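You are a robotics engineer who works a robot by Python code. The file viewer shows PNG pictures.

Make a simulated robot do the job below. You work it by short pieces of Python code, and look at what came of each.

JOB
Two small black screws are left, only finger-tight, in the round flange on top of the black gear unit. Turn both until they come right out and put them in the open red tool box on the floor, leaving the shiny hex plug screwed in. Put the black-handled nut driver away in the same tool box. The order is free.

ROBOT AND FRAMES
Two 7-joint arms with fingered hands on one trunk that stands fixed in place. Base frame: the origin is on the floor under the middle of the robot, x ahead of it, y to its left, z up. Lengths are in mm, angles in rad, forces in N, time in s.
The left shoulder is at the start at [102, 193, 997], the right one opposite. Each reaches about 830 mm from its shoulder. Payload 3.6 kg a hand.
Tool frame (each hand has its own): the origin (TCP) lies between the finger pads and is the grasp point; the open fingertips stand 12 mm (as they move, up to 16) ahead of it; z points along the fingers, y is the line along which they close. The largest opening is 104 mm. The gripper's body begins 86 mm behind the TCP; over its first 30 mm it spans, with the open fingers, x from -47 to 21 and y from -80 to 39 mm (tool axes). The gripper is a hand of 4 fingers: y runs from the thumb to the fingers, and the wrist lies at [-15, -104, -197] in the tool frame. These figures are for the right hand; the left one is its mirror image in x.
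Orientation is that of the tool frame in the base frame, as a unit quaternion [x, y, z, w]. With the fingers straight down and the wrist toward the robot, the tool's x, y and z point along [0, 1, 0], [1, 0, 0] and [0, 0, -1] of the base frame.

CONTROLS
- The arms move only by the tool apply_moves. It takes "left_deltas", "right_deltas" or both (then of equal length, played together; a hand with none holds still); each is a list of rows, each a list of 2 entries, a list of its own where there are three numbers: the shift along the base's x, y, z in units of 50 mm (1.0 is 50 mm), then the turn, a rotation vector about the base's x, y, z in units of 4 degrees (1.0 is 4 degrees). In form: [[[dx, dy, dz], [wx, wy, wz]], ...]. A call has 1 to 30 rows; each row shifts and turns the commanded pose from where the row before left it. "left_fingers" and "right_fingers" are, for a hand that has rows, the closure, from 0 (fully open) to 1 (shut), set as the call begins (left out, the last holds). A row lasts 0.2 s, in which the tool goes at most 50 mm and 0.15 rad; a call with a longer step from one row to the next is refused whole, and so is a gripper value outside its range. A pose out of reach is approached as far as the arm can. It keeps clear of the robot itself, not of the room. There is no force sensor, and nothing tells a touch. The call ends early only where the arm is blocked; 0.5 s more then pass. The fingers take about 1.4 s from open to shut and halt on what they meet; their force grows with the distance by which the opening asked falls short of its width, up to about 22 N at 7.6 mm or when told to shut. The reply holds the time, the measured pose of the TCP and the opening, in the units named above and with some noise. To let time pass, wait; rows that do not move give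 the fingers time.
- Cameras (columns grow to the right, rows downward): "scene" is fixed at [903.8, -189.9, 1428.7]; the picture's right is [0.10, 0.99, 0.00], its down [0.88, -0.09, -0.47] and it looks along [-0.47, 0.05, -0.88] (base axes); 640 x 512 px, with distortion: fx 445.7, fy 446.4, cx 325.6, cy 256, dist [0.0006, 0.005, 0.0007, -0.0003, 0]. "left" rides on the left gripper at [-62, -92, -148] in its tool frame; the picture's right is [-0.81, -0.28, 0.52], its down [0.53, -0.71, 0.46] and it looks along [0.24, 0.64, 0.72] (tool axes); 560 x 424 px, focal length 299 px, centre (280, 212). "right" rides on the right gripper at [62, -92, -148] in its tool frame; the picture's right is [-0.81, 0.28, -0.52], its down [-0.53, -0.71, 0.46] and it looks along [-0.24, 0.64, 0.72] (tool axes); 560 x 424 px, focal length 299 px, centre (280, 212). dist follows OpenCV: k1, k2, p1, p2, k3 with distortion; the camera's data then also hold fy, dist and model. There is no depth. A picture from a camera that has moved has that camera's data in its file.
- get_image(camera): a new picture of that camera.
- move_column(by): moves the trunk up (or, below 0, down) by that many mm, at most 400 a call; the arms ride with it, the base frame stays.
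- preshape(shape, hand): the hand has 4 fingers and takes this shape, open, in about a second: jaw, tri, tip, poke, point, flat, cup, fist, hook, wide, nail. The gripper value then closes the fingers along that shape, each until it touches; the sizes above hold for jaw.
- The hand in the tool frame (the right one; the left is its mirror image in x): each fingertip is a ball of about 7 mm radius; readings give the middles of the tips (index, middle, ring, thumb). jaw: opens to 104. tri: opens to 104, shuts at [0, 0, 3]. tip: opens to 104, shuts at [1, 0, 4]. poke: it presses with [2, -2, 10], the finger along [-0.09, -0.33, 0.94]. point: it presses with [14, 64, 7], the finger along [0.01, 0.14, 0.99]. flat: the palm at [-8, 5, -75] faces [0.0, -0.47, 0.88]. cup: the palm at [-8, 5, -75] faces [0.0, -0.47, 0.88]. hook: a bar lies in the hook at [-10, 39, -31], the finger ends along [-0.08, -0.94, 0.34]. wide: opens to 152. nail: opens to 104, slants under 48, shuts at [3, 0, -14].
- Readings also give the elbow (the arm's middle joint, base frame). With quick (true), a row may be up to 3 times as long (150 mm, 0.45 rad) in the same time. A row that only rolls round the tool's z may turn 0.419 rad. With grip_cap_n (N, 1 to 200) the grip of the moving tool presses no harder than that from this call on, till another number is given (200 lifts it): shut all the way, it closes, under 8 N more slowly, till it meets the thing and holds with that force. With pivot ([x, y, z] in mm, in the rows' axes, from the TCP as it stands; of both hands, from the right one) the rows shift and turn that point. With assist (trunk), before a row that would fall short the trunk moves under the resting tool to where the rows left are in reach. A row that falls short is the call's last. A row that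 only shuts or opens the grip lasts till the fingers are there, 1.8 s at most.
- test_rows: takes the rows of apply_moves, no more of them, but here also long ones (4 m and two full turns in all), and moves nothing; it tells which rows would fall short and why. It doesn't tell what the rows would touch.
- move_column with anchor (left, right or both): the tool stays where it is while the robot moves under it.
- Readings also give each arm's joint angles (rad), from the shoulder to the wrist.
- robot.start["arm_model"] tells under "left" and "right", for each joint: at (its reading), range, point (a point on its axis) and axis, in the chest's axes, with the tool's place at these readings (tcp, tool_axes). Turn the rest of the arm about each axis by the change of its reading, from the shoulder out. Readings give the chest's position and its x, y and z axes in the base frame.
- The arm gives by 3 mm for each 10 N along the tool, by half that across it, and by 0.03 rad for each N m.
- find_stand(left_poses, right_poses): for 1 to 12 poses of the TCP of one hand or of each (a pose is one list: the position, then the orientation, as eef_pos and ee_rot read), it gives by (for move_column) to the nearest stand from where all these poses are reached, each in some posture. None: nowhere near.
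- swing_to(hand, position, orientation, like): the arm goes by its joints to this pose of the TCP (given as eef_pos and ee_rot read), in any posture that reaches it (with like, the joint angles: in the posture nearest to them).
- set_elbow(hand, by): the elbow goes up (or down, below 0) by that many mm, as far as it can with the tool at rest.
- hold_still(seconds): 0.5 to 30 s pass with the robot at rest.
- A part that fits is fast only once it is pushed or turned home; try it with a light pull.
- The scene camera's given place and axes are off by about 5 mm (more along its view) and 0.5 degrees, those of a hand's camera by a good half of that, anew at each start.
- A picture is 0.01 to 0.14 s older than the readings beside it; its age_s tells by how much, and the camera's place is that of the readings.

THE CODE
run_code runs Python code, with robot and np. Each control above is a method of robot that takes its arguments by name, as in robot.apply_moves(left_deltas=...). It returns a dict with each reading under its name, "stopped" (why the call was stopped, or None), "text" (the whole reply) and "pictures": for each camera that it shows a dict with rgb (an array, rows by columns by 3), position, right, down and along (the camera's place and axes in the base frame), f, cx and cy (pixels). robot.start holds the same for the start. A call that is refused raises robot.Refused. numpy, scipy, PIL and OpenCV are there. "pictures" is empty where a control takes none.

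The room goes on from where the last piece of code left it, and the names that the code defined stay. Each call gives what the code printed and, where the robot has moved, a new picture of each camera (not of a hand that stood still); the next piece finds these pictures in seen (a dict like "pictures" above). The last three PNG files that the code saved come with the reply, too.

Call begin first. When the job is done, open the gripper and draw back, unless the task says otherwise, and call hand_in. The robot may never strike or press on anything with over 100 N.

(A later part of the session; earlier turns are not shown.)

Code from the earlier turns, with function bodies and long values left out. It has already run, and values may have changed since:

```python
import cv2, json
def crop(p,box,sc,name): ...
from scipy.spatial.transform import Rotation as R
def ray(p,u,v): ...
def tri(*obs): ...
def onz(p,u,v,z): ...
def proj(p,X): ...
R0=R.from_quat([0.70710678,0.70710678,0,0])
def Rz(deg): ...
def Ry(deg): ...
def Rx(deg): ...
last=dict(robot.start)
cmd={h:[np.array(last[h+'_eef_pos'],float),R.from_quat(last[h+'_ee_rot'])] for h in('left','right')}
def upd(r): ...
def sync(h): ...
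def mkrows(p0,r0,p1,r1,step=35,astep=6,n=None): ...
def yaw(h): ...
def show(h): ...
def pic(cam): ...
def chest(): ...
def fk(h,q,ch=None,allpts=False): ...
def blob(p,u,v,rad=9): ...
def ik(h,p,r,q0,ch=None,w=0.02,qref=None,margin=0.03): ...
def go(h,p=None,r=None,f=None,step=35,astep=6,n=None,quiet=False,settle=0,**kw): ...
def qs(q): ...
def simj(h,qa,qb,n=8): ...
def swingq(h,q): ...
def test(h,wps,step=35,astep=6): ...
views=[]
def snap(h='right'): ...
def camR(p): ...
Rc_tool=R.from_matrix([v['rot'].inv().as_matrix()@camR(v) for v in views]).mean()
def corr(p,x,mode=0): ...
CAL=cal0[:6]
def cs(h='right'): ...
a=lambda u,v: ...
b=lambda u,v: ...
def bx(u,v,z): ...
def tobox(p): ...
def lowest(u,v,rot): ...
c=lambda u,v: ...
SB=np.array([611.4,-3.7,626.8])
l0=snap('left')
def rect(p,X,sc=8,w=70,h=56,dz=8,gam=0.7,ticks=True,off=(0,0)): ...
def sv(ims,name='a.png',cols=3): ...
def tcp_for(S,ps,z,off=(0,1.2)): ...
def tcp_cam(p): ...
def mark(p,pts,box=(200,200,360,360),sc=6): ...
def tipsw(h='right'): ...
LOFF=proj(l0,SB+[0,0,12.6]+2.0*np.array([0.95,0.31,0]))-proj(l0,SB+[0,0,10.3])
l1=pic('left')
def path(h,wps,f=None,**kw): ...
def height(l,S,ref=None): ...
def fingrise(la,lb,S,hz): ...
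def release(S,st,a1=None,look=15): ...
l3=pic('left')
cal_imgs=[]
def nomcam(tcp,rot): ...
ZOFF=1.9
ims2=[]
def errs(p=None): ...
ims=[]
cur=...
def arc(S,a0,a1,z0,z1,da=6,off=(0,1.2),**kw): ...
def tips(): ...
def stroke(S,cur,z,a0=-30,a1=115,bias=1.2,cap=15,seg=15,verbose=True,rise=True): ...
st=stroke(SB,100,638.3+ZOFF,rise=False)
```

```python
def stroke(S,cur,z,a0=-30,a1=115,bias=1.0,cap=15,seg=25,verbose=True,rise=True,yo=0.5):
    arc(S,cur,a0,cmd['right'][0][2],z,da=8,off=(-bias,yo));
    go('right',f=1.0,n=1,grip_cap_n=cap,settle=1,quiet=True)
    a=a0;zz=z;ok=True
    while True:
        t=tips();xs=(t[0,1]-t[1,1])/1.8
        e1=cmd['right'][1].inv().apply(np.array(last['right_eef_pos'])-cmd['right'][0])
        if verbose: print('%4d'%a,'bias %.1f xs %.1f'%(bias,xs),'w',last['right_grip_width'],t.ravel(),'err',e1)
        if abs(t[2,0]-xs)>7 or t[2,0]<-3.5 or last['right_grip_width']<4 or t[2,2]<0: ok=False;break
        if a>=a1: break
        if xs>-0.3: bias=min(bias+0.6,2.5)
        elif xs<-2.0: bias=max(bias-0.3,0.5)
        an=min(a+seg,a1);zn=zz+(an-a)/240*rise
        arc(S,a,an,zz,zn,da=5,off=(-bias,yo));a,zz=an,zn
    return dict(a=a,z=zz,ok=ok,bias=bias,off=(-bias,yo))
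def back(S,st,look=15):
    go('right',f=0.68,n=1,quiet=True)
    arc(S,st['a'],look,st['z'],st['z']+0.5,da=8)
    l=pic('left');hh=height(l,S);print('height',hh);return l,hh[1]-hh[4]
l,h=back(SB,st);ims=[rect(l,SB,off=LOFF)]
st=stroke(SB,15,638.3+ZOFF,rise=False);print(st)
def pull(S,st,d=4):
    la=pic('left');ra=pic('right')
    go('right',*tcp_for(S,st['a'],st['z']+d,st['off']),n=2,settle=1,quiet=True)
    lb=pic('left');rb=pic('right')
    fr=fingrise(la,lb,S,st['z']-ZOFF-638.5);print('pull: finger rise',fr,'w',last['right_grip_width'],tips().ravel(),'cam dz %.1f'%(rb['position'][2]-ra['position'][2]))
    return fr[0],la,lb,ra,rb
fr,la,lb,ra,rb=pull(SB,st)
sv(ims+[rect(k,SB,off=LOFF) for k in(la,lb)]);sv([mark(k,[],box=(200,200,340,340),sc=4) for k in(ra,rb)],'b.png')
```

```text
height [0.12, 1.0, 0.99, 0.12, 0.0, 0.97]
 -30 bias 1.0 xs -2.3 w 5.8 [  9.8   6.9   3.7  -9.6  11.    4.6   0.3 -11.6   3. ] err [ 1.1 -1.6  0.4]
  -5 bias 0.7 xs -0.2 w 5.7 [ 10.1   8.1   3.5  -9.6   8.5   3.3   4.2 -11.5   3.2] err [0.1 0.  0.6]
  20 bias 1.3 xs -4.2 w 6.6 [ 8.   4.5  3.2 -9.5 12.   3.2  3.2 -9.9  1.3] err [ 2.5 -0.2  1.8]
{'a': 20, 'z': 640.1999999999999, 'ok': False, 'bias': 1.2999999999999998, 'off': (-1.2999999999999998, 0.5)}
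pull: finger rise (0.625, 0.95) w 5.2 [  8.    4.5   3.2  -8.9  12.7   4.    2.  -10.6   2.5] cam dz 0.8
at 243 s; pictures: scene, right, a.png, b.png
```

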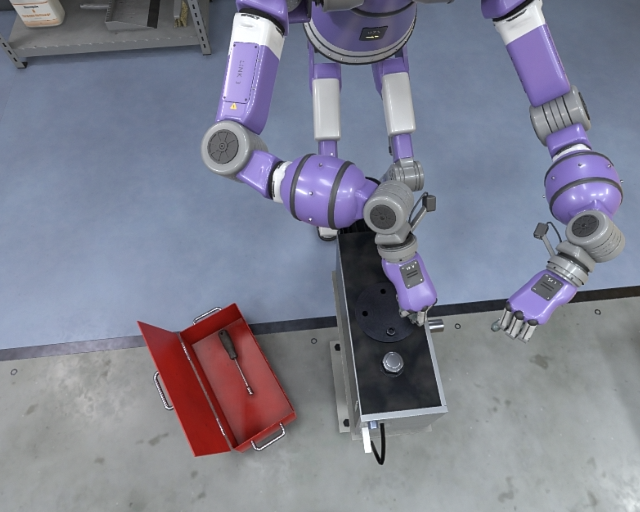

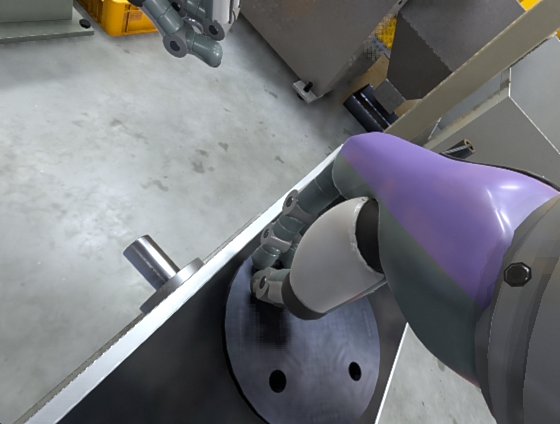

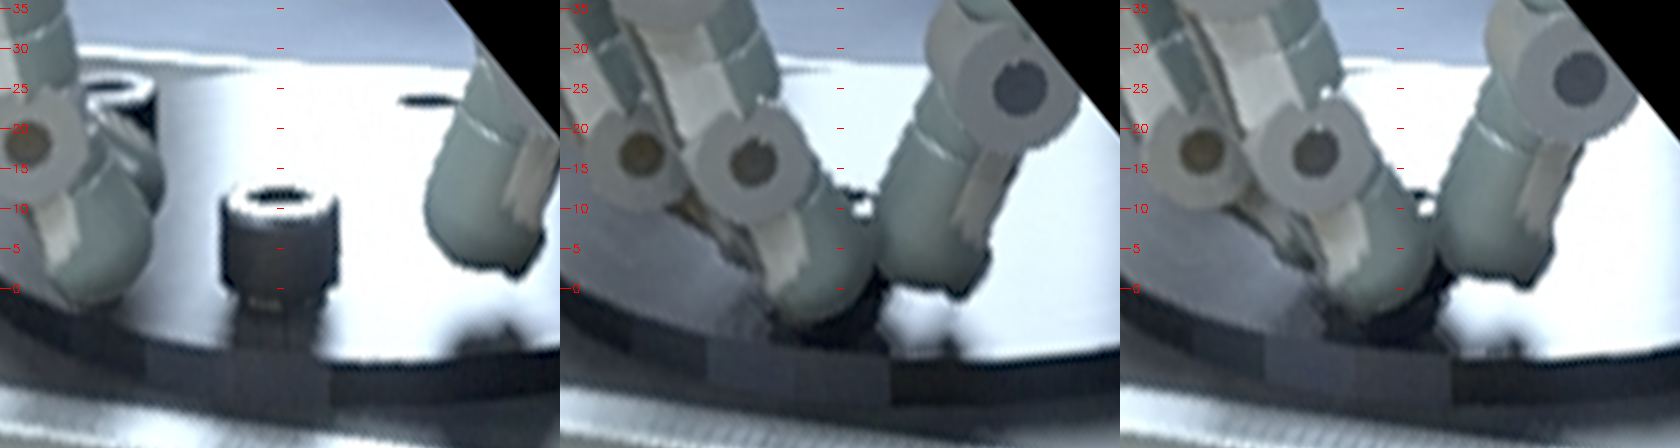

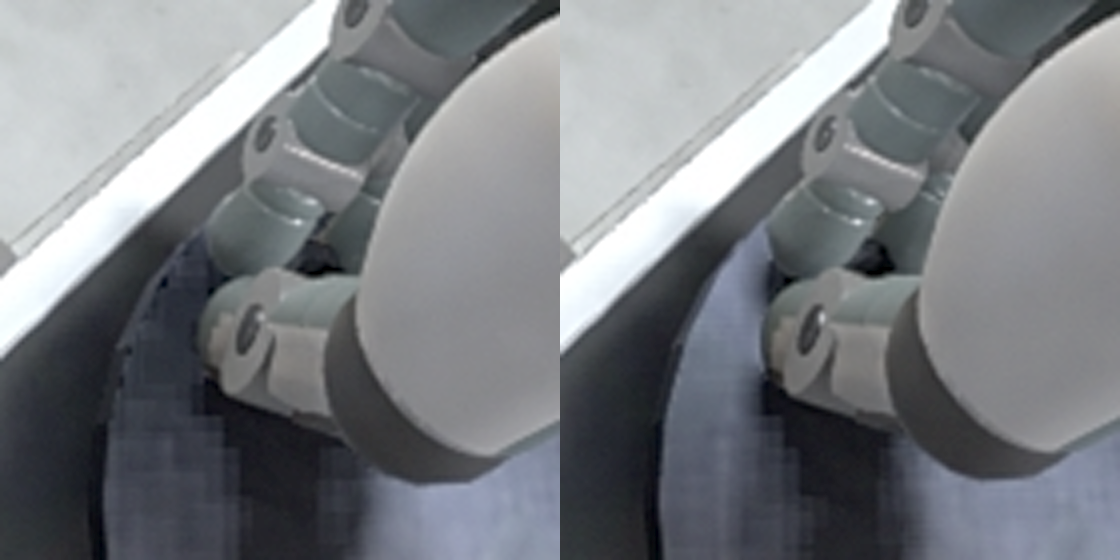

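```python
go('right',*tcp_for(SB,20,st['z'],st['off']),n=1,quiet=True)
go('right',f=0.68,n=1,quiet=True)
arc(SB,20,15,641,641)
def rgray(p,X,ref):
    q=dict(ref);q['rgb']=p['rgb']
    return cv2.cvtColor(rect(q,X,off=LOFF,ticks=False,h=90,dz=25,gam=0.8),cv2.COLOR_RGB2GRAY).astype(np.float32)
def mt(A,B,box,marg):
    cx,cy=280,360+25*8
    x0,x1,y0,y1=cx+box[0]*8,cx+box[1]*8,cy-box[3]*8,cy-box[2]*8
    m=cv2.matchTemplate(B[y0-marg[2]*8:y1+marg[1]*8,x0-marg[0]*8:x1+marg[0]*8],A[y0:y1,x0:x1],cv2.TM_CCOEFF_NORMED);_,mx,_,(lx,ly)=cv2.minMaxLoc(m)
    sy=0
    if 0<ly<m.shape[0]-1: sy=0.5*(m[ly-1,lx]-m[ly+1,lx])/(m[ly-1,lx]-2*m[ly,lx]+m[ly+1,lx])
    return (lx-marg[0]*8)/8,-(ly+sy-marg[2]*8)/8,mx
PL=np.array([710,-52,622.])
def hfine(S,ls=None,n=3,ref=None):
    ref=ref or l0
    ls=ls or [pic('left') for _ in range(n)]
    out=[]
    for l in ls:
        a_=mt(rgray(ref,S,ref),rgray(l,S,ref),(-6,6,5,12),(5,4,25))
        b_=mt(rgray(ref,SB,ref),rgray(l,SB,ref),(-25,25,-20,-10),(2,3,3))
        out.append([a_[0],a_[1],a_[2],b_[1],b_[2]])
    o=np.mean(out,0);return round(float(o[1]-o[3]),2),np.round(o,2).tolist(),round(float(np.std([x[1]-x[3] for x in out])),2)
print('l1',hfine(SB,[l1]));print('after s2',hfine(SB,[l3]));print('after s3',hfine(SB,[c_[2] for c_ in cal_imgs[3:]]));print('after s5',hfine(SB,[l]));print('now',hfine(SB,n=5))
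```

```text
l1 (-0.07, [0.0, -0.07, 0.99, 0.0, 0.94], 0.0)
after s2 (0.58, [0.12, 0.58, 0.99, 0.0, 0.94], 0.0)
after s3 (0.68, [0.19, 0.68, 0.98, 0.0, 0.94], 0.02)
after s5 (1.04, [0.12, 1.04, 0.99, 0.0, 0.96], 0.0)
now (1.14, [0.12, 1.14, 0.98, 0.0, 0.95], 0.0)
at 246 s; pictures: scene, right
```

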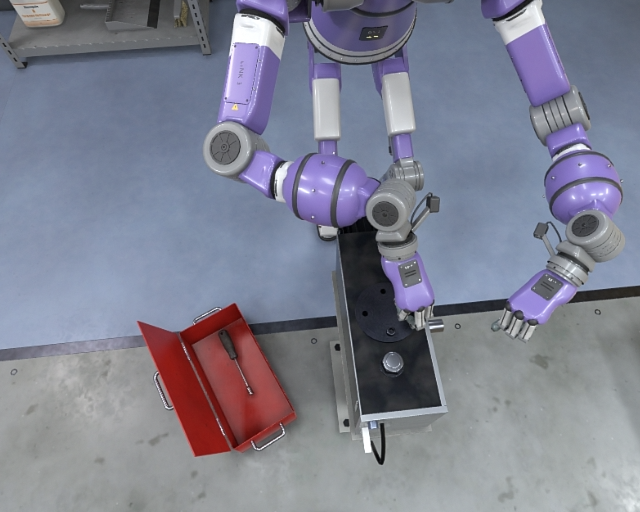

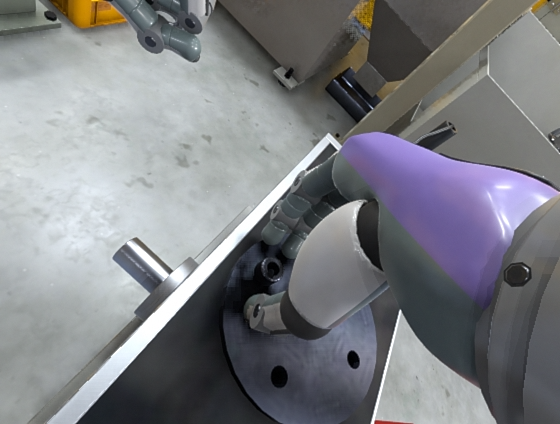

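```python
def stroke(S,cur,z,a0=-30,a1=115,bias=0.5,cap=200,seg=25,verbose=True,rise=True,yo=0.5,da=5,f=1.0):
    arc(S,cur,a0,cmd['right'][0][2],z,da=8,off=(-bias,yo));
    go('right',f=f,n=1,grip_cap_n=cap,settle=1,quiet=True)
    a=a0;zz=z;ok=True
    while True:
        t=tips();xs=(t[0,1]-t[1,1])/1.8
        e1=cmd['right'][1].inv().apply(np.array(last['right_eef_pos'])-cmd['right'][0])
        er=np.degrees((R.from_quat(last['right_ee_rot'])*cmd['right'][1].inv()).as_rotvec())[2]
        if verbose: print('%4d'%a,'xs %.1f'%(xs),'w',last['right_grip_width'],t.ravel(),'err',e1,'rz %.2f'%er)
        if t[2,0]<-4 or t[2,0]>7 or last['right_grip_width']<2.5 or t[2,2]<0: ok=False;break
        if a>=a1: break
        an=min(a+seg,a1);zn=zz+(an-a)/240*rise
        arc(S,a,an,zz,zn,da=da,off=(-bias,yo));a,zz=an,zn
    return dict(a=a,z=zz,ok=ok,bias=bias,off=(-bias,yo))
def back(S,st,look=15):
    go('right',f=0.68,n=1,quiet=True)
    arc(S,st['a'],look,st['z'],st['z']+0.5,da=8)
    l=pic('left');hh=hfine(S,[l]);print('height',hh);return l,hh[0]
st=stroke(SB,15,638.3+ZOFF,rise=False);print(st)
rr_=pic('right')
l,h=back(SB,st)
sv([mark(rr_,[],box=(200,200,340,340),sc=4),cv2.resize(rect(l,SB,off=LOFF),(700,560))])
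```

```text
-30 xs -0.7 w 7.3 [  9.2   9.8   4.4  -9.4  11.    3.5  -0.1 -11.3   3. ] err [ 0.7 -1.1  0.9] rz 0.00
  -5 xs 2.4 w 7.0 [  8.   11.7   3.9  -9.7   7.4   2.3   3.6 -11.2   3.1] err [-1.9  1.   2.9] rz -0.51
  20 xs 1.6 w 6.5 [  9.1  10.2   3.5  -9.7   7.4   2.3   4.1 -10.2   2.2] err [-1.8  0.1  2.9] rz -0.30
  45 xs -2.3 w 6.2 [  8.    5.9   3.   -7.9  10.    3.5 -10.7   5.   -5. ] err [-0.1  3.4  1. ] rz -0.28
{'a': 45, 'z': 640.1999999999999, 'ok': False, 'bias': 0.5, 'off': (-0.5, 0.5)}
height (1.26, [0.38, 1.26, 0.98, 0.0, 0.95], 0.0)
at 257 s; pictures: scene, a.png
```

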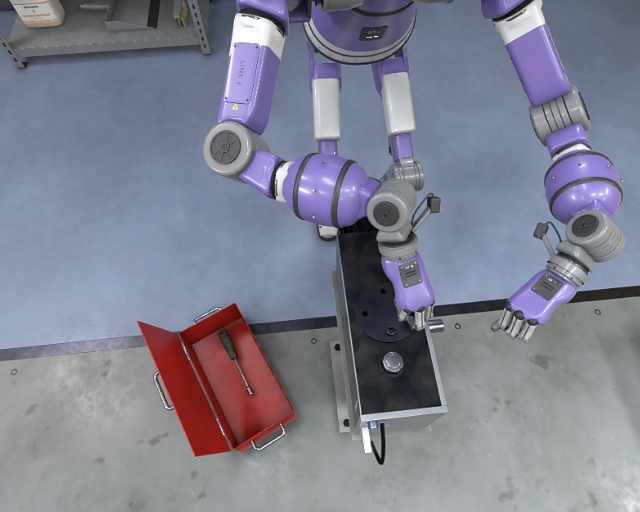

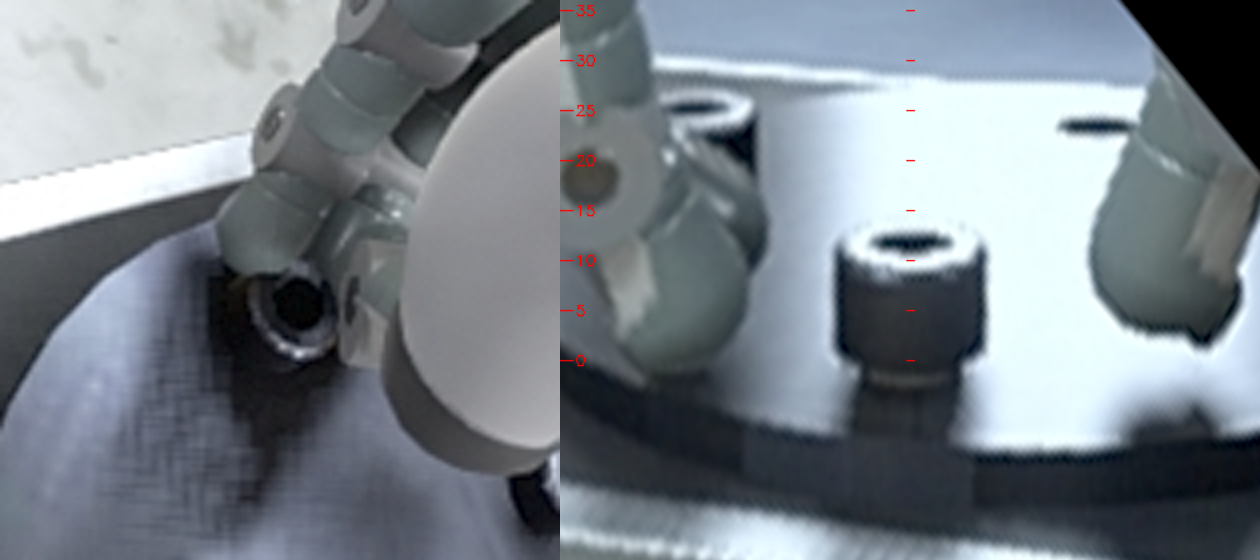

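```python
TILT=3.0
def tcp_for(S,ps,z,off=(0,1.2)):
    r_=Rz(ps)*Ry(-TILT)*R0;p=np.array([S[0],S[1],z])-(Rz(ps)*R0).apply([off[0],off[1],0]);return p,r_
print((Ry(-3)*R0).apply([0,-14,0]))
go('right',*tcp_for(SB,15,670),quiet=True)
upd(robot.preshape(shape='tip',hand='right'))
go('right',f=0.68,n=1,quiet=True)
go('right',*tcp_for(SB,15,641,(0,0)),step=8)
def stroke2(S,cur,z,a0=-30,a1=115,bias=0.0,cap=15,seg=25,verbose=True,rise=True,yo=0.0,da=5,f=1.0):
    arc(S,cur,a0,cmd['right'][0][2],z,da=8,off=(-bias,yo));
    go('right',f=f,n=1,grip_cap_n=cap,settle=1,quiet=True)
    a=a0;zz=z;ok=True
    while True:
        t=tips()[[0,2]]
        e1=cmd['right'][1].inv().apply(np.array(last['right_eef_pos'])-cmd['right'][0])
        er=np.degrees((R.from_quat(last['right_ee_rot'])*cmd['right'][1].inv()).as_rotvec())[2]
        if verbose: print('%4d'%a,'w',last['right_grip_width'],t.ravel(),'err',e1,'rz %.2f'%er)
        if abs(t[1,0])>7 or abs(t[0,0])>7 or t[0,1]-t[1,1]<17 or t[1,2]<0: ok=False;break
        if a>=a1: break
        an=min(a+seg,a1);zn=zz+(an-a)/240*rise
        arc(S,a,an,zz,zn,da=da,off=(-bias,yo));a,zz=an,zn
    return dict(a=a,z=zz,ok=ok,bias=bias,off=(-bias,yo))
st=stroke2(SB,15,638.2+ZOFF,rise=False,bias=-0.5);print(st)
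rr_=pic('right')
l,h=back(SB,st)
sv([mark(rr_,[],box=(200,200,340,340),sc=4),cv2.resize(rect(l,SB,off=LOFF),(700,560))])
```

```text
[-14.    0.   -0.7]
right t 261.3 pos [611.2  -4.4 640.9] cmd [611.4  -3.7 641. ] rerr [-0.2  0.3 -0.5] yaw 14.5 w 32.4 q [1.66, 0.42, -1.22, 1.68, 0.5, -1.25, 0.93] elb [ 357.4 -294.7  812.7]
 -30 w 9.5 [  0.4  12.    4.6   0.3 -14.7   2.9] err [0.3 0.6 0.6] rz -0.36
  -5 w 10.1 [ 7.4 -6.3 -1.9  0.3 -8.7  1. ] err [ 3.4 -4.3  3. ] rz 0.14
{'a': -5, 'z': 640.1, 'ok': False, 'bias': -0.5, 'off': (0.5, 0.0)}
height (1.33, [0.25, 1.33, 0.98, 0.0, 0.97], 0.0)
at 269 s; pictures: scene, right, a.png
```

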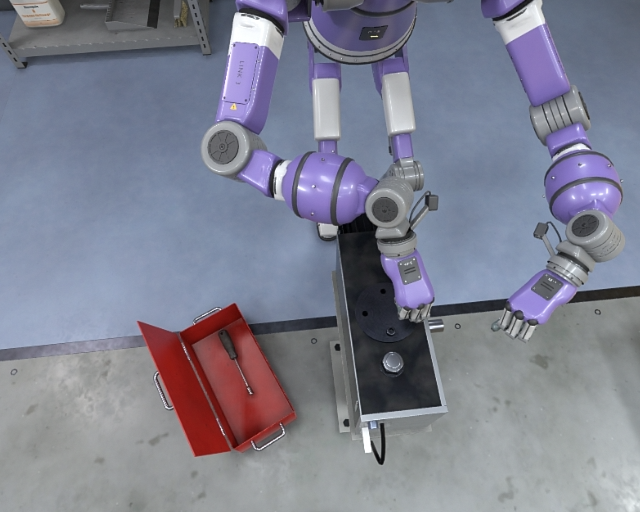

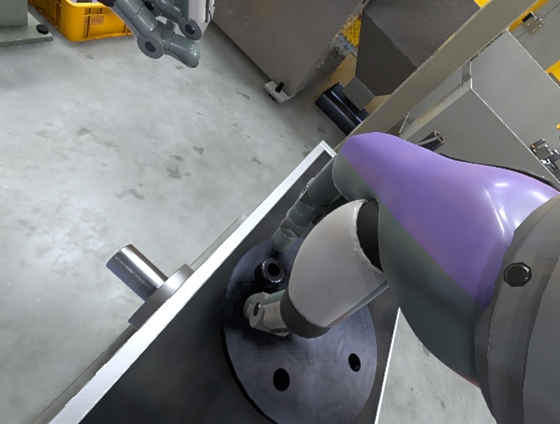

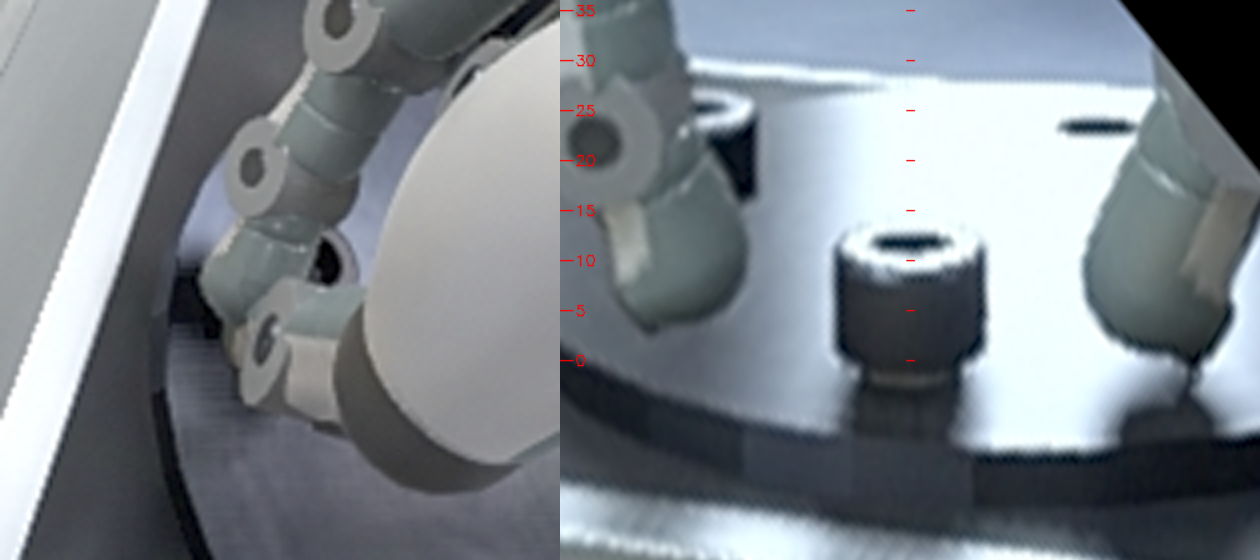

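```python
def topview(p,S,ztop,sc=14,w=22):
    xs=(np.arange(w*sc)-w*sc/2+.5)/sc
    G=np.array([S[0],S[1],ztop])+xs[None,:,None]*np.array([0,-1.,0])+xs[:,None,None]*np.array([-1.,0,0])-p['position']
    z=G@p['along'];mu=p['cx']+p['f']*(G@p['right'])/z;mv=p['cy']+p['f']*(G@p['down'])/z
    im=cv2.remap(p['rgb'],mu.astype(np.float32),mv.astype(np.float32),cv2.INTER_LANCZOS4)
    return (255*(im/255.)**0.6).astype(np.uint8)
ims=[topview(corr(c_[1],CAL),SB,637.8) for c_ in cal_imgs[:5]]+[topview(corr(v,CAL),SB,637.1) for v in views[:4]]+[topview(corr(pic('right'),CAL),SB,638.4)]
sv(ims,cols=5)
```

```text
at 269 s; pictures: a.png
```

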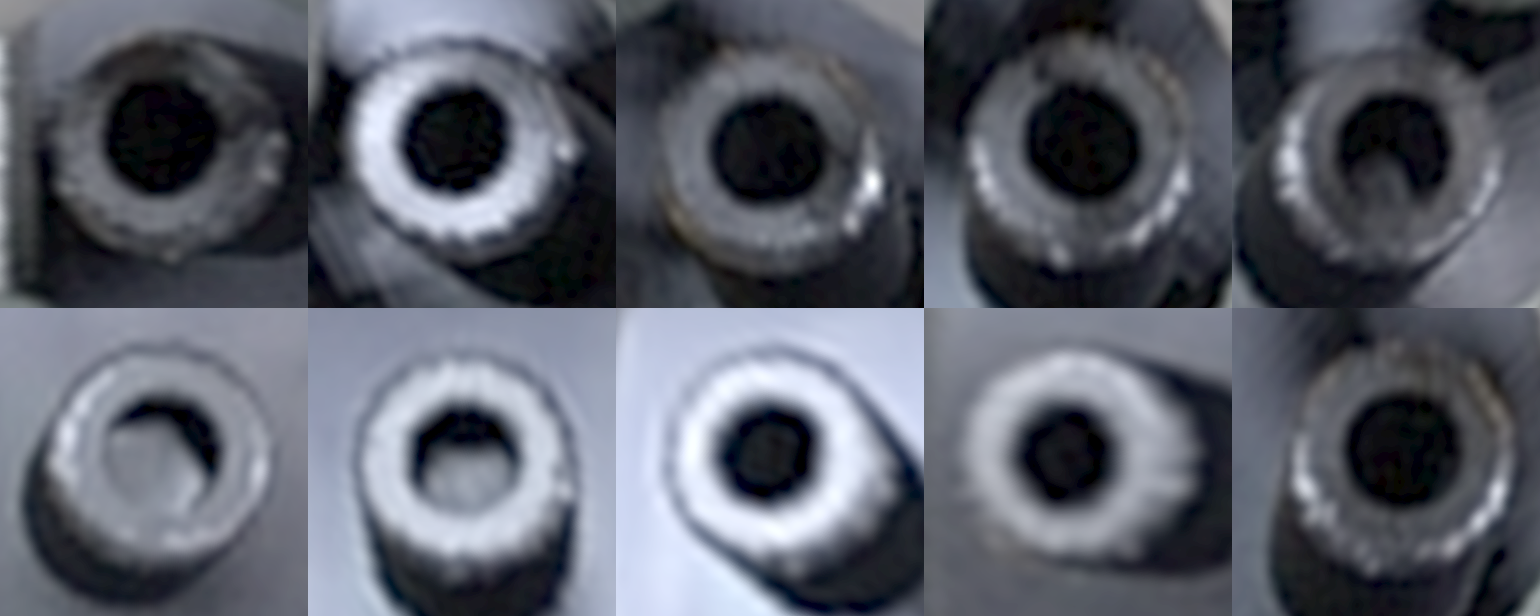

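```python
go('right',*tcp_for(SB,15,670),quiet=True)
upd(robot.preshape(shape='tri',hand='right'))
go('right',f=0.68,n=1,quiet=True)
go('right',*tcp_for(SB,15,641),step=8)
for cap in (9,12):
    st=stroke(SB,15,638.6+ZOFF,rise=False,bias=0.6,cap=cap,seg=30);print(cap,st)
    l,h=back(SB,st)
sv([rect(l,SB,off=LOFF)])
```

```text
right t 273.8 pos [611.6  -4.  639.7] cmd [610.2  -4.  641. ] rerr [-0.1  0.  -0. ] yaw 15.0 w 33.1 q [1.66, 0.43, -1.23, 1.68, 0.5, -1.24, 0.93] elb [ 357.8 -297.6  813. ]
 -30 xs -0.3 w 9.7 [  8.3  11.5   3.6  -8.8  12.1   4.2   0.4 -12.    3. ] err [ 0.3 -0.3  1.7] rz -0.36
   0 xs 0.4 w 7.3 [  8.1  11.    4.3  -9.4  10.3   3.7   1.4 -11.7   3. ] err [ 0.2 -1.1  0.1] rz -0.16
  30 xs 0.8 w 7.3 [  8.1  11.    4.3  -9.9   9.5   4.4   4.  -11.2   3.6] err [ 0.  -0.6  0.2] rz -0.41
  60 xs 3.2 w 5.9 [  9.8  12.7   4.  -10.5   6.9   2.9  -5.   -9.    1.9] err [-4.7 -1.6  0.3] rz -0.53
9 {'a': 60, 'z': 640.5, 'ok': False, 'bias': 0.6, 'off': (-0.6, 0.5)}
height (1.46, [0.25, 1.46, 0.98, 0.0, 0.97], 0.0)
 -30 xs -0.6 w 5.9 [  9.1   9.1   3.8  -8.8  10.2   4.2   0.5 -13.5   3.1] err [-0.8  0.5 -0.4] rz -0.10
   0 xs 0.4 w 6.8 [ 10.1   9.5   4.1  -9.    8.7   3.3   3.9 -11.    3.3] err [-0.9 -1.2  0.8] rz -0.66
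  30 xs -0.7 w 5.9 [  9.2   9.    4.1  -9.1  10.3   2.8   1.  -12.    3. ] err [ 0.2 -1.1  0.4] rz -0.51
  60 xs -1.1 w 5.9 [  9.1   7.9   4.3  -8.7   9.9   4.8   0.1 -11.4   2.7] err [ 0.5 -1.   0.3] rz -0.27
  90 xs -1.6 w 5.9 [  9.1   7.9   4.3  -8.6  10.8   4.3  -1.1 -11.3   3.2] err [ 0.3 -1.1  0.3] rz -0.35
 115 xs -2.1 w 6.0 [  9.    7.    4.5  -8.6  10.8   4.3  -1.1 -11.3   3.2] err [ 0.6 -0.8  0.3] rz -0.52
12 {'a': 115, 'z': 640.5, 'ok': True, 'bias': 0.6, 'off': (-0.6, 0.5)}
height (1.84, [0.12, 1.84, 0.98, 0.0, 0.95], 0.0)
at 301 s; pictures: scene, a.png
```

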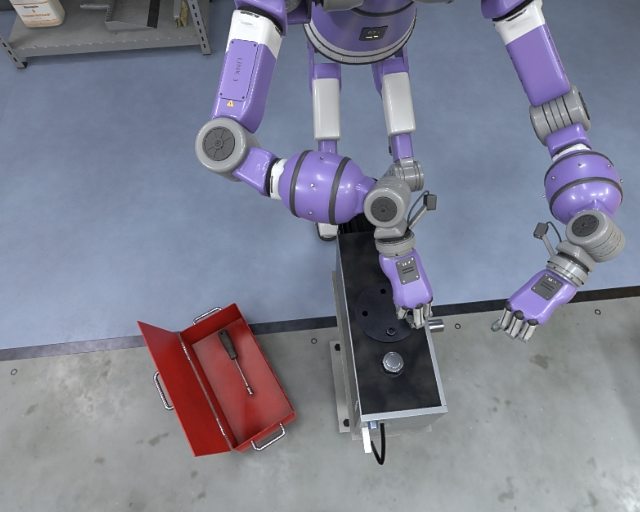

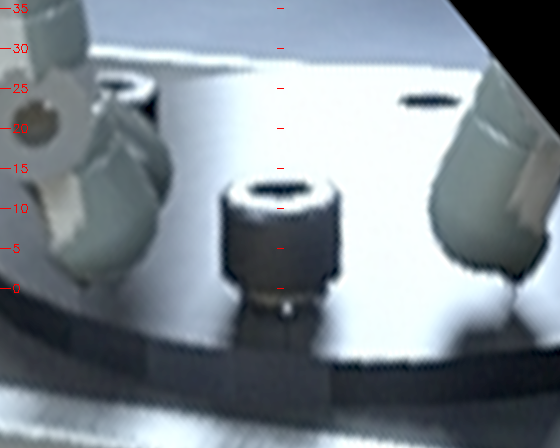

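```python
def zerr():
    return np.mean([last['right_eef_pos'][2],tcp_cam(pic('right'))[2]])-cmd['right'][0][2]
zhist=[]
def cycle(S,h,n,cap=12,bias=0.6,a0=-30,a1=115,look=15,verbose=False):
    global ZOFF,dbg
    ims=[]
    for i in range(n):
        zhist.append(zerr());ZOFF=-float(np.mean(zhist[-3:]))
        z=638.8+max(0,h-2.5)+ZOFF
        st=stroke(S,look,z,a0=a0,a1=a1,rise=h>2.5,bias=bias,cap=cap,seg=30,verbose=verbose);print(i,'ZOFF %.1f'%ZOFF,st['a'],st['ok'],tips().ravel())
        if st['ok']:
            fr,la,lb,ra,rb=pull(S,st);dbg=(st,la,lb,ra,rb)
            if fr>2.2:
                print('LIFTS?');sv([rect(k,S,off=LOFF) for k in(la,lb)]);sv([mark(k,[],box=(200,200,340,340),sc=4) for k in(ra,rb)],'b.png');return h,True
            go('right',*tcp_for(S,st['a'],st['z'],st['off']),n=1,quiet=True)
        l,hn=back(S,st,look);ims.append(rect(l,S,off=LOFF,sc=6))
        hh=hfine(S,[l])
        if hh[1][2]<0.9 or abs(hh[1][0])>1.0 or abs(hn-h)>1.0: print('ODD');sv(ims,cols=4);return hn,False
        h=hn
    sv(ims,cols=4);return h,False
h,free=cycle(SB,h,4)
```

```text
0 ZOFF 0.2 115 True [  8.9   9.6   3.6  -8.7   4.9   3.1   1.3 -13.7   2.3]
pull: finger rise (0.0, 0.87) w 6.3 [  8.7  11.2   3.8  -9.2   6.1   4.1   0.8 -11.8   3. ] cam dz 0.8
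height (2.05, [0.0, 2.05, 0.98, 0.0, 0.95], 0.0)
1 ZOFF 0.3 30 False [ 8.3 12.7  5.1 -8.3  5.5  1.4 -5.6 -9.1  0.9]
height (1.88, [0.0, 1.88, 0.98, 0.0, 0.93], 0.0)
2 ZOFF 0.3 115 True [  9.7  12.1   3.8 -10.   10.7   3.3   2.2 -10.7   2.7]
pull: finger rise (0.25, 0.97) w 5.8 [  9.8  10.7   4.   -9.9  10.4   3.3   0.1 -10.6   3.7] cam dz 3.0
height (2.4, [0.12, 2.4, 0.97, 0.0, 0.93], 0.0)
3 ZOFF 0.3 60 False [ 9.5 13.   3.3 -9.5  6.   3.5 -8.6 -5.1  1.3]
height (2.74, [0.12, 2.74, 0.99, 0.0, 0.95], 0.0)
at 360 s; pictures: scene, a.png
```

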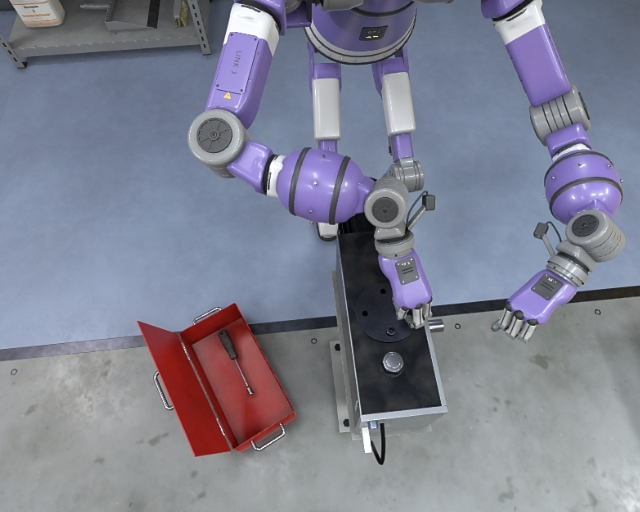

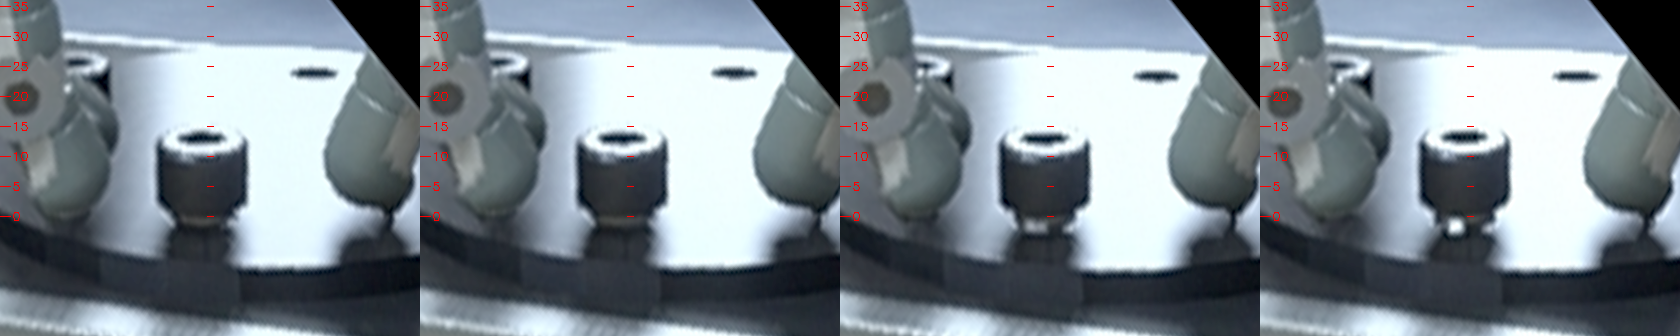

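```python
for f_,cap in ((0.92,12),(1.0,5)):
    z=638.8+max(0,h-2.5)+ZOFF
    st=stroke(SB,15,z,bias=0.8,cap=cap,seg=30,f=f_);print(f_,cap,st)
    if st['ok']:
        fr,la,lb,ra,rb=pull(SB,st)
        if fr>2.2: print('LIFT');break
        go('right',*tcp_for(SB,st['a'],st['z'],st['off']),n=1,quiet=True)
    l,h=back(SB,st)
sv([rect(k,SB,off=LOFF) for k in (la,lb,l)])
```

```text
-30 xs 1.7 w 11.2 [  7.3  11.9   4.   -9.1   8.9   2.3  -0.2 -12.4   2. ] err [-2.9  0.2  0.9] rz -0.35
   0 xs 2.6 w 10.0 [  9.   13.    4.3  -8.5   8.3   2.5   1.3 -12.2   1.7] err [-2.5 -1.4  1. ] rz -0.17
  30 xs 2.1 w 11.4 [  9.   13.    4.3 -10.    9.3   3.1  -0.6 -12.4   1.6] err [-2.5 -0.4  1.5] rz -0.42
  60 xs 2.1 w 11.1 [  9.   13.    4.3 -10.    9.3   3.1   1.3 -11.4   1.5] err [-1.6 -2.7  1.7] rz -0.28
  90 xs -0.1 w 10.6 [  8.9  11.9   4.   -8.6  12.1   4.4   0.5 -12.8   2.6] err [ 0.4 -2.3  1.5] rz -0.24
 115 xs -1.2 w 9.8 [  8.7   9.9   4.2  -8.6  12.1   4.4   2.4 -12.2   3.1] err [ 1.5 -1.7  0.6] rz -0.28
0.92 12 {'a': 115, 'z': 639.9844285094654, 'ok': True, 'bias': 0.8, 'off': (-0.8, 0.5)}
pull: finger rise (1.25, 0.96) w 9.8 [  8.7   9.9   4.2  -8.6  12.1   4.4  -1.1 -12.5   3. ] cam dz 2.9
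height (2.7, [0.12, 2.7, 0.99, 0.0, 0.93], 0.0)
 -30 xs 0.7 w 8.5 [  9.6  13.7   3.4  -9.2  12.5   3.4  -1.  -10.8   1.9] err [-2.  -2.2  0. ] rz 0.00
   0 xs 1.2 w 7.6 [ 9.2 13.6  4.2 -9.2 11.5  3.7  1.6 -9.6  3.1] err [-3.  -2.8  0. ] rz -0.16
  30 xs 0.8 w 8.3 [ 9.2 13.6  4.2 -9.2 12.2  4.1  4.  -9.1  2.6] err [-1.3 -3.5  0.9] rz -0.32
  60 xs 0.7 w 8.5 [ 9.2 13.6  4.2 -9.1 12.4  4.5  4.  -9.1  2.6] err [-0.1 -3.3  1.5] rz -0.52
  90 xs -2.3 w 7.8 [ 9.5 11.1  3.2 -8.5 15.2  3.8  3.9 -7.1  2.4] err [ 2.4 -2.3  0.9] rz -0.23
 115 xs -1.8 w 10.2 [ 8.3 10.5  1.3 -8.7 13.8  3.9  4.8 -6.3  2.5] err [ 5.1 -2.2  2.3] rz -0.04
1.0 5 {'a': 115, 'z': 639.9444285094654, 'ok': True, 'bias': 0.8, 'off': (-0.8, 0.5)}
SHORT 8.043699001323072 0.30398726259260106
right t 390.2 pos [607.6  -8.8 638. ] cmd [610.9  -4.5 643.9] rerr [-0.3 -0.   0.1] yaw 115.1 w 10.0 q [1.95, 0.16, -1.37, 0.67, 1.97, -1.42, -1.62] elb [ 408.2 -215.5  883.5]
time: 390.2
left_eef_pos: [690.9, 157.1, 646.7]
left_ee_rot: [0.936, 0.255, 0.182, 0.158]
left_grip_width: 96.3
left_shape: fist
left_fingertips: [[-6.1, -4.8, -58.4], [9.4, -7.4, -57.8], [25.2, -8.5, -62.3], [-20.6, 19.0, -19.0]]
left_joint angles: [1.316, 0.532, -0.461, 1.299, 1.407, -0.859, -1.129]
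left_elbow: [291.6, 341.0, 766.7]
right_eef_pos: [607.6, -8.8, 638.0]
right_ee_rot: [-0.217, 0.976, 0.023, -0.006]
right_grip_width: 10.0
right_shape: tri
right_fingertips: [[8.3, 10.5, 1.3], [-9.8, 15.5, 3.5], [-25.1, -4.9, -64.0], [4.3, -6.8, 2.1]]
right_joint angles: [1.948, 0.164, -1.372, 0.668, 1.969, -1.417, -1.621]
right_elbow: [408.2, -215.5, 883.5]
right joints allow a turn about the tool's z of: [3.84, -0.175]
trunk travel left (down, up): [-200.0, 336.0]
chest position: [92.4, 0.5, 985.4]
chest axes: [[0.7729, 0.0001, -0.6345], [0.0, 1.0, 0.0001], [0.6345, -0.0001, 0.7729]]
Traceback (most recent call last):
  File "code52", line 6, in <module>
    fr,la,lb,ra,rb=pull(SB,st)
                   ~~~~^^^^^^^
  File "code45", line 25, in pull
    go('right',*tcp_for(S,st['a'],st['z']+d,st['off']),n=2,settle=1,quiet=True)
    ~~^^^^^^^^^^^^^^^^^^^^^^^^^^^^^^^^^^^^^^^^^^^^^^^^^^^^^^^^^^^^^^^^^^^^^^^^^
  File "code8", line 17, in go
    print('SHORT',ep,er); show(h); print(res['text']); sync(h); raise RuntimeError('short')
                                                                ^^^^^^^^^^^^^^^^^^^^^^^^^^^
RuntimeError: short
at 390 s; pictures: scene, right
```

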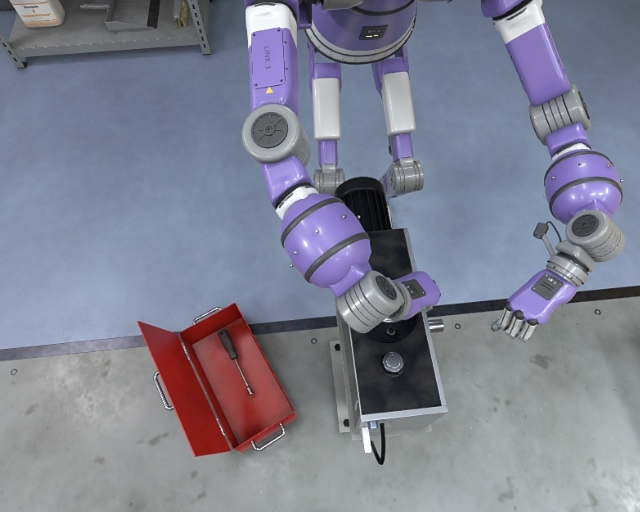

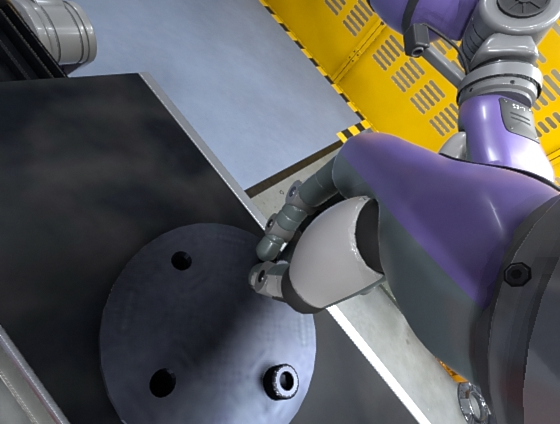

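```python
go('right',f=0.66,n=1,quiet=True) if False else upd(robot.apply_moves(right_deltas=[[[0,0,0],[0,0,0]]],right_fingers=0.66,grip_cap_n=12))
def meas():
    p=pic('right');rc=R.from_matrix(camR(p))*Rc_tool.inv();re=R.from_quat(last['right_ee_rot'])
    return (np.array(last['right_eef_pos'])+tcp_cam(p))/2,R.concatenate([rc,re]).mean()
pm,rm=meas();print(pm);cmd['right']=[pm,rm]
def arc_sync(S,a0,a1,z,nstop=3,off=(0,0.5)):
    es=[];ws=[]
    for k in range(1,nstop+1):
        b0=a0+(a1-a0)*(k-1)/nstop;b1=a0+(a1-a0)*k/nstop
        arc(S,b0,b1,cmd['right'][0][2],z,da=8,off=off)
        pm,rm=meas();es.append(pm-cmd['right'][0]);ws.append((rm*cmd['right'][1].inv()).as_rotvec())
    e=np.mean(es,0);w=np.mean(ws,0)
    cmd['right']=[cmd['right'][0]+e,R.from_rotvec(w)*cmd['right'][1]]
    print('sync',e,np.round(np.degrees(w),2).tolist(),'sd',np.std(es,0))
go('right',*tcp_for(SB,115,642,(0,0.5)),n=1,quiet=True)
arc_sync(SB,115,15,642,4)
go('right',*tcp_for(SB,15,641,(0,0.5)),n=1)
l=pic('left');print(hfine(SB,[l]));p=pic('right')
q=nomcam(*cmd['right']);q['rgb']=p['rgb']
sv([mark(q,[SB+[0,0,13.2]],box=(230,230,310,310),sc=7),cv2.resize(rect(l,SB,off=LOFF),(700,560))[:,70:630]])
```

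```text
[609.9  -7.9 639.6]
sync [-0.2 -0.3 -0.2] [0.16, 0.11, -0.22] sd [0.3 0.5 0.6]
right t 397.5 pos [611.1  -2.7 642.1] cmd [610.9  -3.8 641. ] rerr [ 0.4 -0.  -0.2] yaw 14.8 w 35.8 q [1.93, 0.47, -1.58, 1.69, 0.62, -1.1, 1.18] elb [ 386.1 -308.4  878.2]
(2.87, [0.12, 2.87, 0.98, 0.0, 0.97], 0.0)
at 398 s; pictures: scene, right, a.png
```

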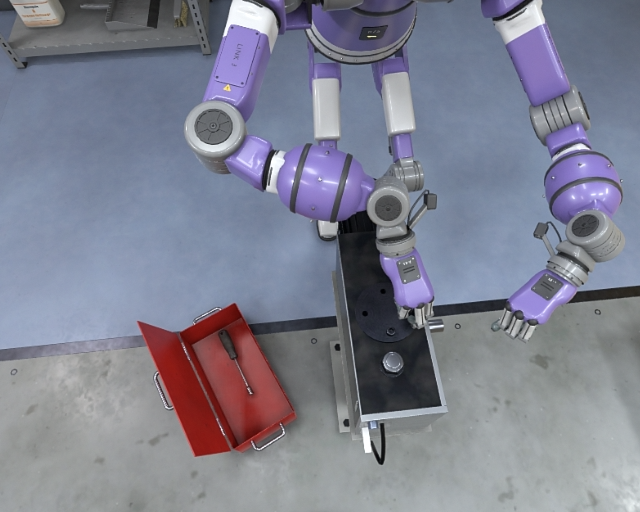

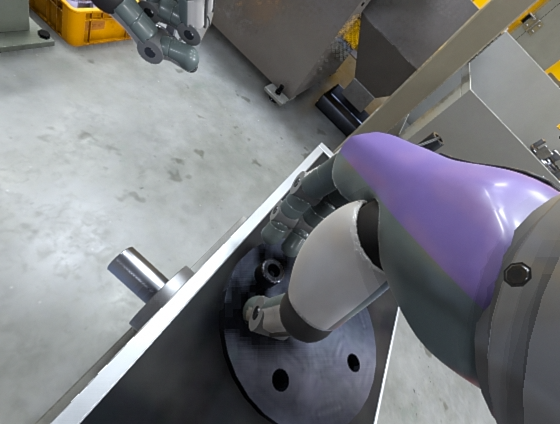

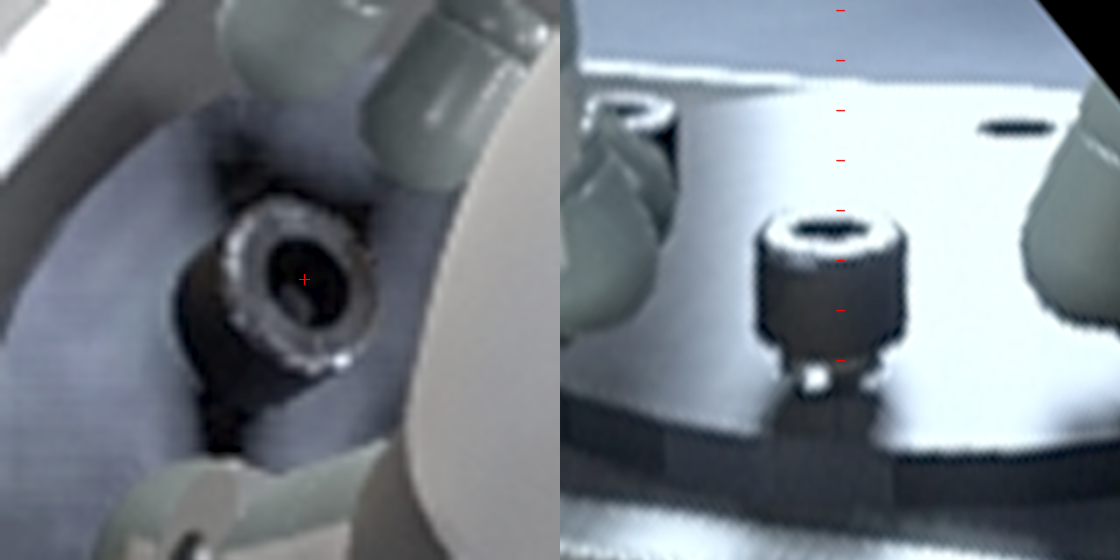

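```python
ZOFF=0
def fopen(f=0.68): upd(robot.apply_moves(right_deltas=[[[0,0,0],[0,0,0]]],right_fingers=f))
def pull(S,st,d=4):
    la=pic('left');ra=pic('right')
    path('right',[tcp_for(S,st['a'],st['z']+d/2,st['off'])]+[tcp_for(S,st['a'],st['z']+d,st['off'])]*2)
    lb=pic('left');rb=pic('right')
    fr=fingrise(la,lb,S,st['z']-638.5);print('pull: finger rise',fr,'w',last['right_grip_width'],tips().ravel(),'cam dz %.1f'%(rb['position'][2]-ra['position'][2]))
    return fr[0],la,lb,ra,rb
def back(S,st,look=15,fo=0.68):
    fopen(fo)
    pm,rm=meas()
    if np.linalg.norm(pm-cmd['right'][0])>2.5: print('resync',pm-cmd['right'][0]);cmd['right'][0]=pm
    zb=max(st['z']+0.5,640)
    path('right',[tcp_for(S,st['a'],zb,(0,0.5))])
    if abs(st['a']-look)>20: arc_sync(S,st['a'],look,zb,3)
    else: arc_sync(S,st['a'],look-20,zb,1);arc_sync(S,look-20,look,zb,2)
    l=pic('left');hh=hfine(S,[l]);print('height',hh);return l,hh[0]
def cycle(S,h,n,cap=12,bias=0.6,a0=-30,a1=115,look=15,verbose=False,seg=30,da=5,fo=0.68):
    global dbg
    ims=[]
    for i in range(n):
        z=max(638.8,636.2+h)
        st=stroke(S,look,z,a0=a0,a1=a1,rise=h>2.5,bias=bias,cap=cap,seg=seg,da=da,verbose=verbose);print('#',i,st['a'],st['ok'],tips().ravel(),'elb',last['right_elbow'][2])
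        if st['ok']:
            fr,la,lb,ra,rb=pull(S,st);dbg=(st,la,lb,ra,rb)
            if fr>2.2:
                print('LIFTS?');sv([rect(k,S,off=LOFF) for k in(la,lb)]);sv([mark(k,[],box=(200,200,340,340),sc=4) for k in(ra,rb)],'b.png');return h,True
            path('right',[tcp_for(S,st['a'],st['z'],st['off'])])
        l,hn=back(S,st,look,fo);ims.append(rect(l,S,off=LOFF,sc=6))
        hh=hfine(S,[l])
        if hh[1][2]<0.9 or abs(hh[1][0])>1.0 or abs(hn-h)>1.0: print('ODD');sv(ims,cols=4);return hn,False
        h=hn
    sv(ims,cols=4);return h,False
h,free=cycle(SB,2.87,3,verbose=True)
```

```text
-30 xs -0.6 w 9.8 [  8.3  11.2   3.4  -9.1  12.3   2.3  -0.1 -10.6   2.4] err [ 1.1 -0.6  0.3] rz 0.06
   0 xs -1.7 w 9.4 [  8.3   9.2   2.7  -9.1  12.3   2.3   2.3 -10.4   1.7] err [1.7 0.3 0. ] rz 0.16
  30 xs 0.2 w 7.7 [  8.5  10.5   4.1  -9.2  10.1   3.1  -5.4 -11.2   2. ] err [-2.4 -0.4 -0.9] rz 0.25
# 0 30 False [  8.5  10.5   4.1  -9.2  10.1   3.1  -5.4 -11.2   2. ] elb 888.7
sync [-1.3 -0.2  0.2] [0.18, 0.04, 0.1] sd [0. 0. 0.]
sync [0.8 0.8 1.1] [-0.17, -0.03, -0.0] sd [0.2 0.  0.1]
height (2.73, [0.12, 2.73, 0.99, 0.0, 0.96], 0.0)
 -30 xs -2.4 w 6.7 [ 9.2  9.5  3.8 -7.9 13.8  2.4  0.3 -9.7  4.1] err [ 0.8 -2.4 -0.9] rz -0.09
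   0 xs -2.2 w 6.9 [ 9.5  8.1  3.  -9.  12.1  2.6  3.  -9.4  3.1] err [ 1.7 -1.7 -0.4] rz -0.40
  30 xs -4.0 w 5.9 [ 9.3  6.   4.3 -9.9 13.2  2.8  4.4 -7.8  2.3] err [ 2.5 -1.   1. ] rz -0.25
  60 xs -5.0 w 6.0 [ 7.3  3.9  2.3 -7.3 12.9  3.2  4.  -8.6  1.6] err [ 4.7 -1.3  0.9] rz 0.11
  90 xs -3.7 w 5.3 [ 8.1  4.7  2.9 -8.8 11.4  3.5  6.2 -3.3  1.2] err [4.3 1.3 1.4] rz 0.13
 115 xs -3.3 w 5.0 [ 8.5  5.5  2.6 -9.2 11.4  3.5  8.  -1.5  1. ] err [3.7 1.1 2.4] rz -0.14
# 1 115 False [ 8.5  5.5  2.6 -9.2 11.4  3.5  8.  -1.5  1. ] elb 884.5
sync [-0.1 -0.2 -0.5] [0.2, -0.03, -0.04] sd [0.7 0.  0.6]
height (2.79, [0.12, 2.79, 0.98, 0.0, 0.95], 0.0)
 -30 xs -1.9 w 8.7 [  7.7   9.2   4.6  -9.2  12.7   4.   -0.8 -12.1   3.2] err [ 3.  -1.9  1. ] rz 0.26
   0 xs -1.4 w 7.4 [  7.7   9.2   4.6 -10.1  11.8   3.4   2.7  -9.5   2.7] err [ 0.6 -1.2  1.3] rz -0.08
  30 xs -5.4 w 6.4 [ 8.2  4.1  1.7 -9.4 13.8  4.1  1.4 -6.   1.6] err [ 5.9 -1.1  1. ] rz -0.25
  60 xs -3.6 w 6.3 [ 7.7  6.3  3.1 -9.  12.7  2.   6.1 -4.7  2.2] err [4.8 1.  1.4] rz 0.21
  90 xs -2.4 w 5.7 [ 8.3  7.2  2.6 -8.7 11.6  3.8  8.2 -3.   1.3] err [3.2 1.9 3.5] rz 0.24
# 2 90 False [ 8.3  7.2  2.6 -8.7 11.6  3.8  8.2 -3.   1.3] elb 887.9
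sync [-0.2 -0.9 -0.6] [0.09, -0.21, 0.1] sd [0.4 0.4 0.3]
height (2.76, [0.0, 2.76, 0.98, 0.0, 0.95], 0.0)
at 447 s; pictures: scene, right, a.png
```

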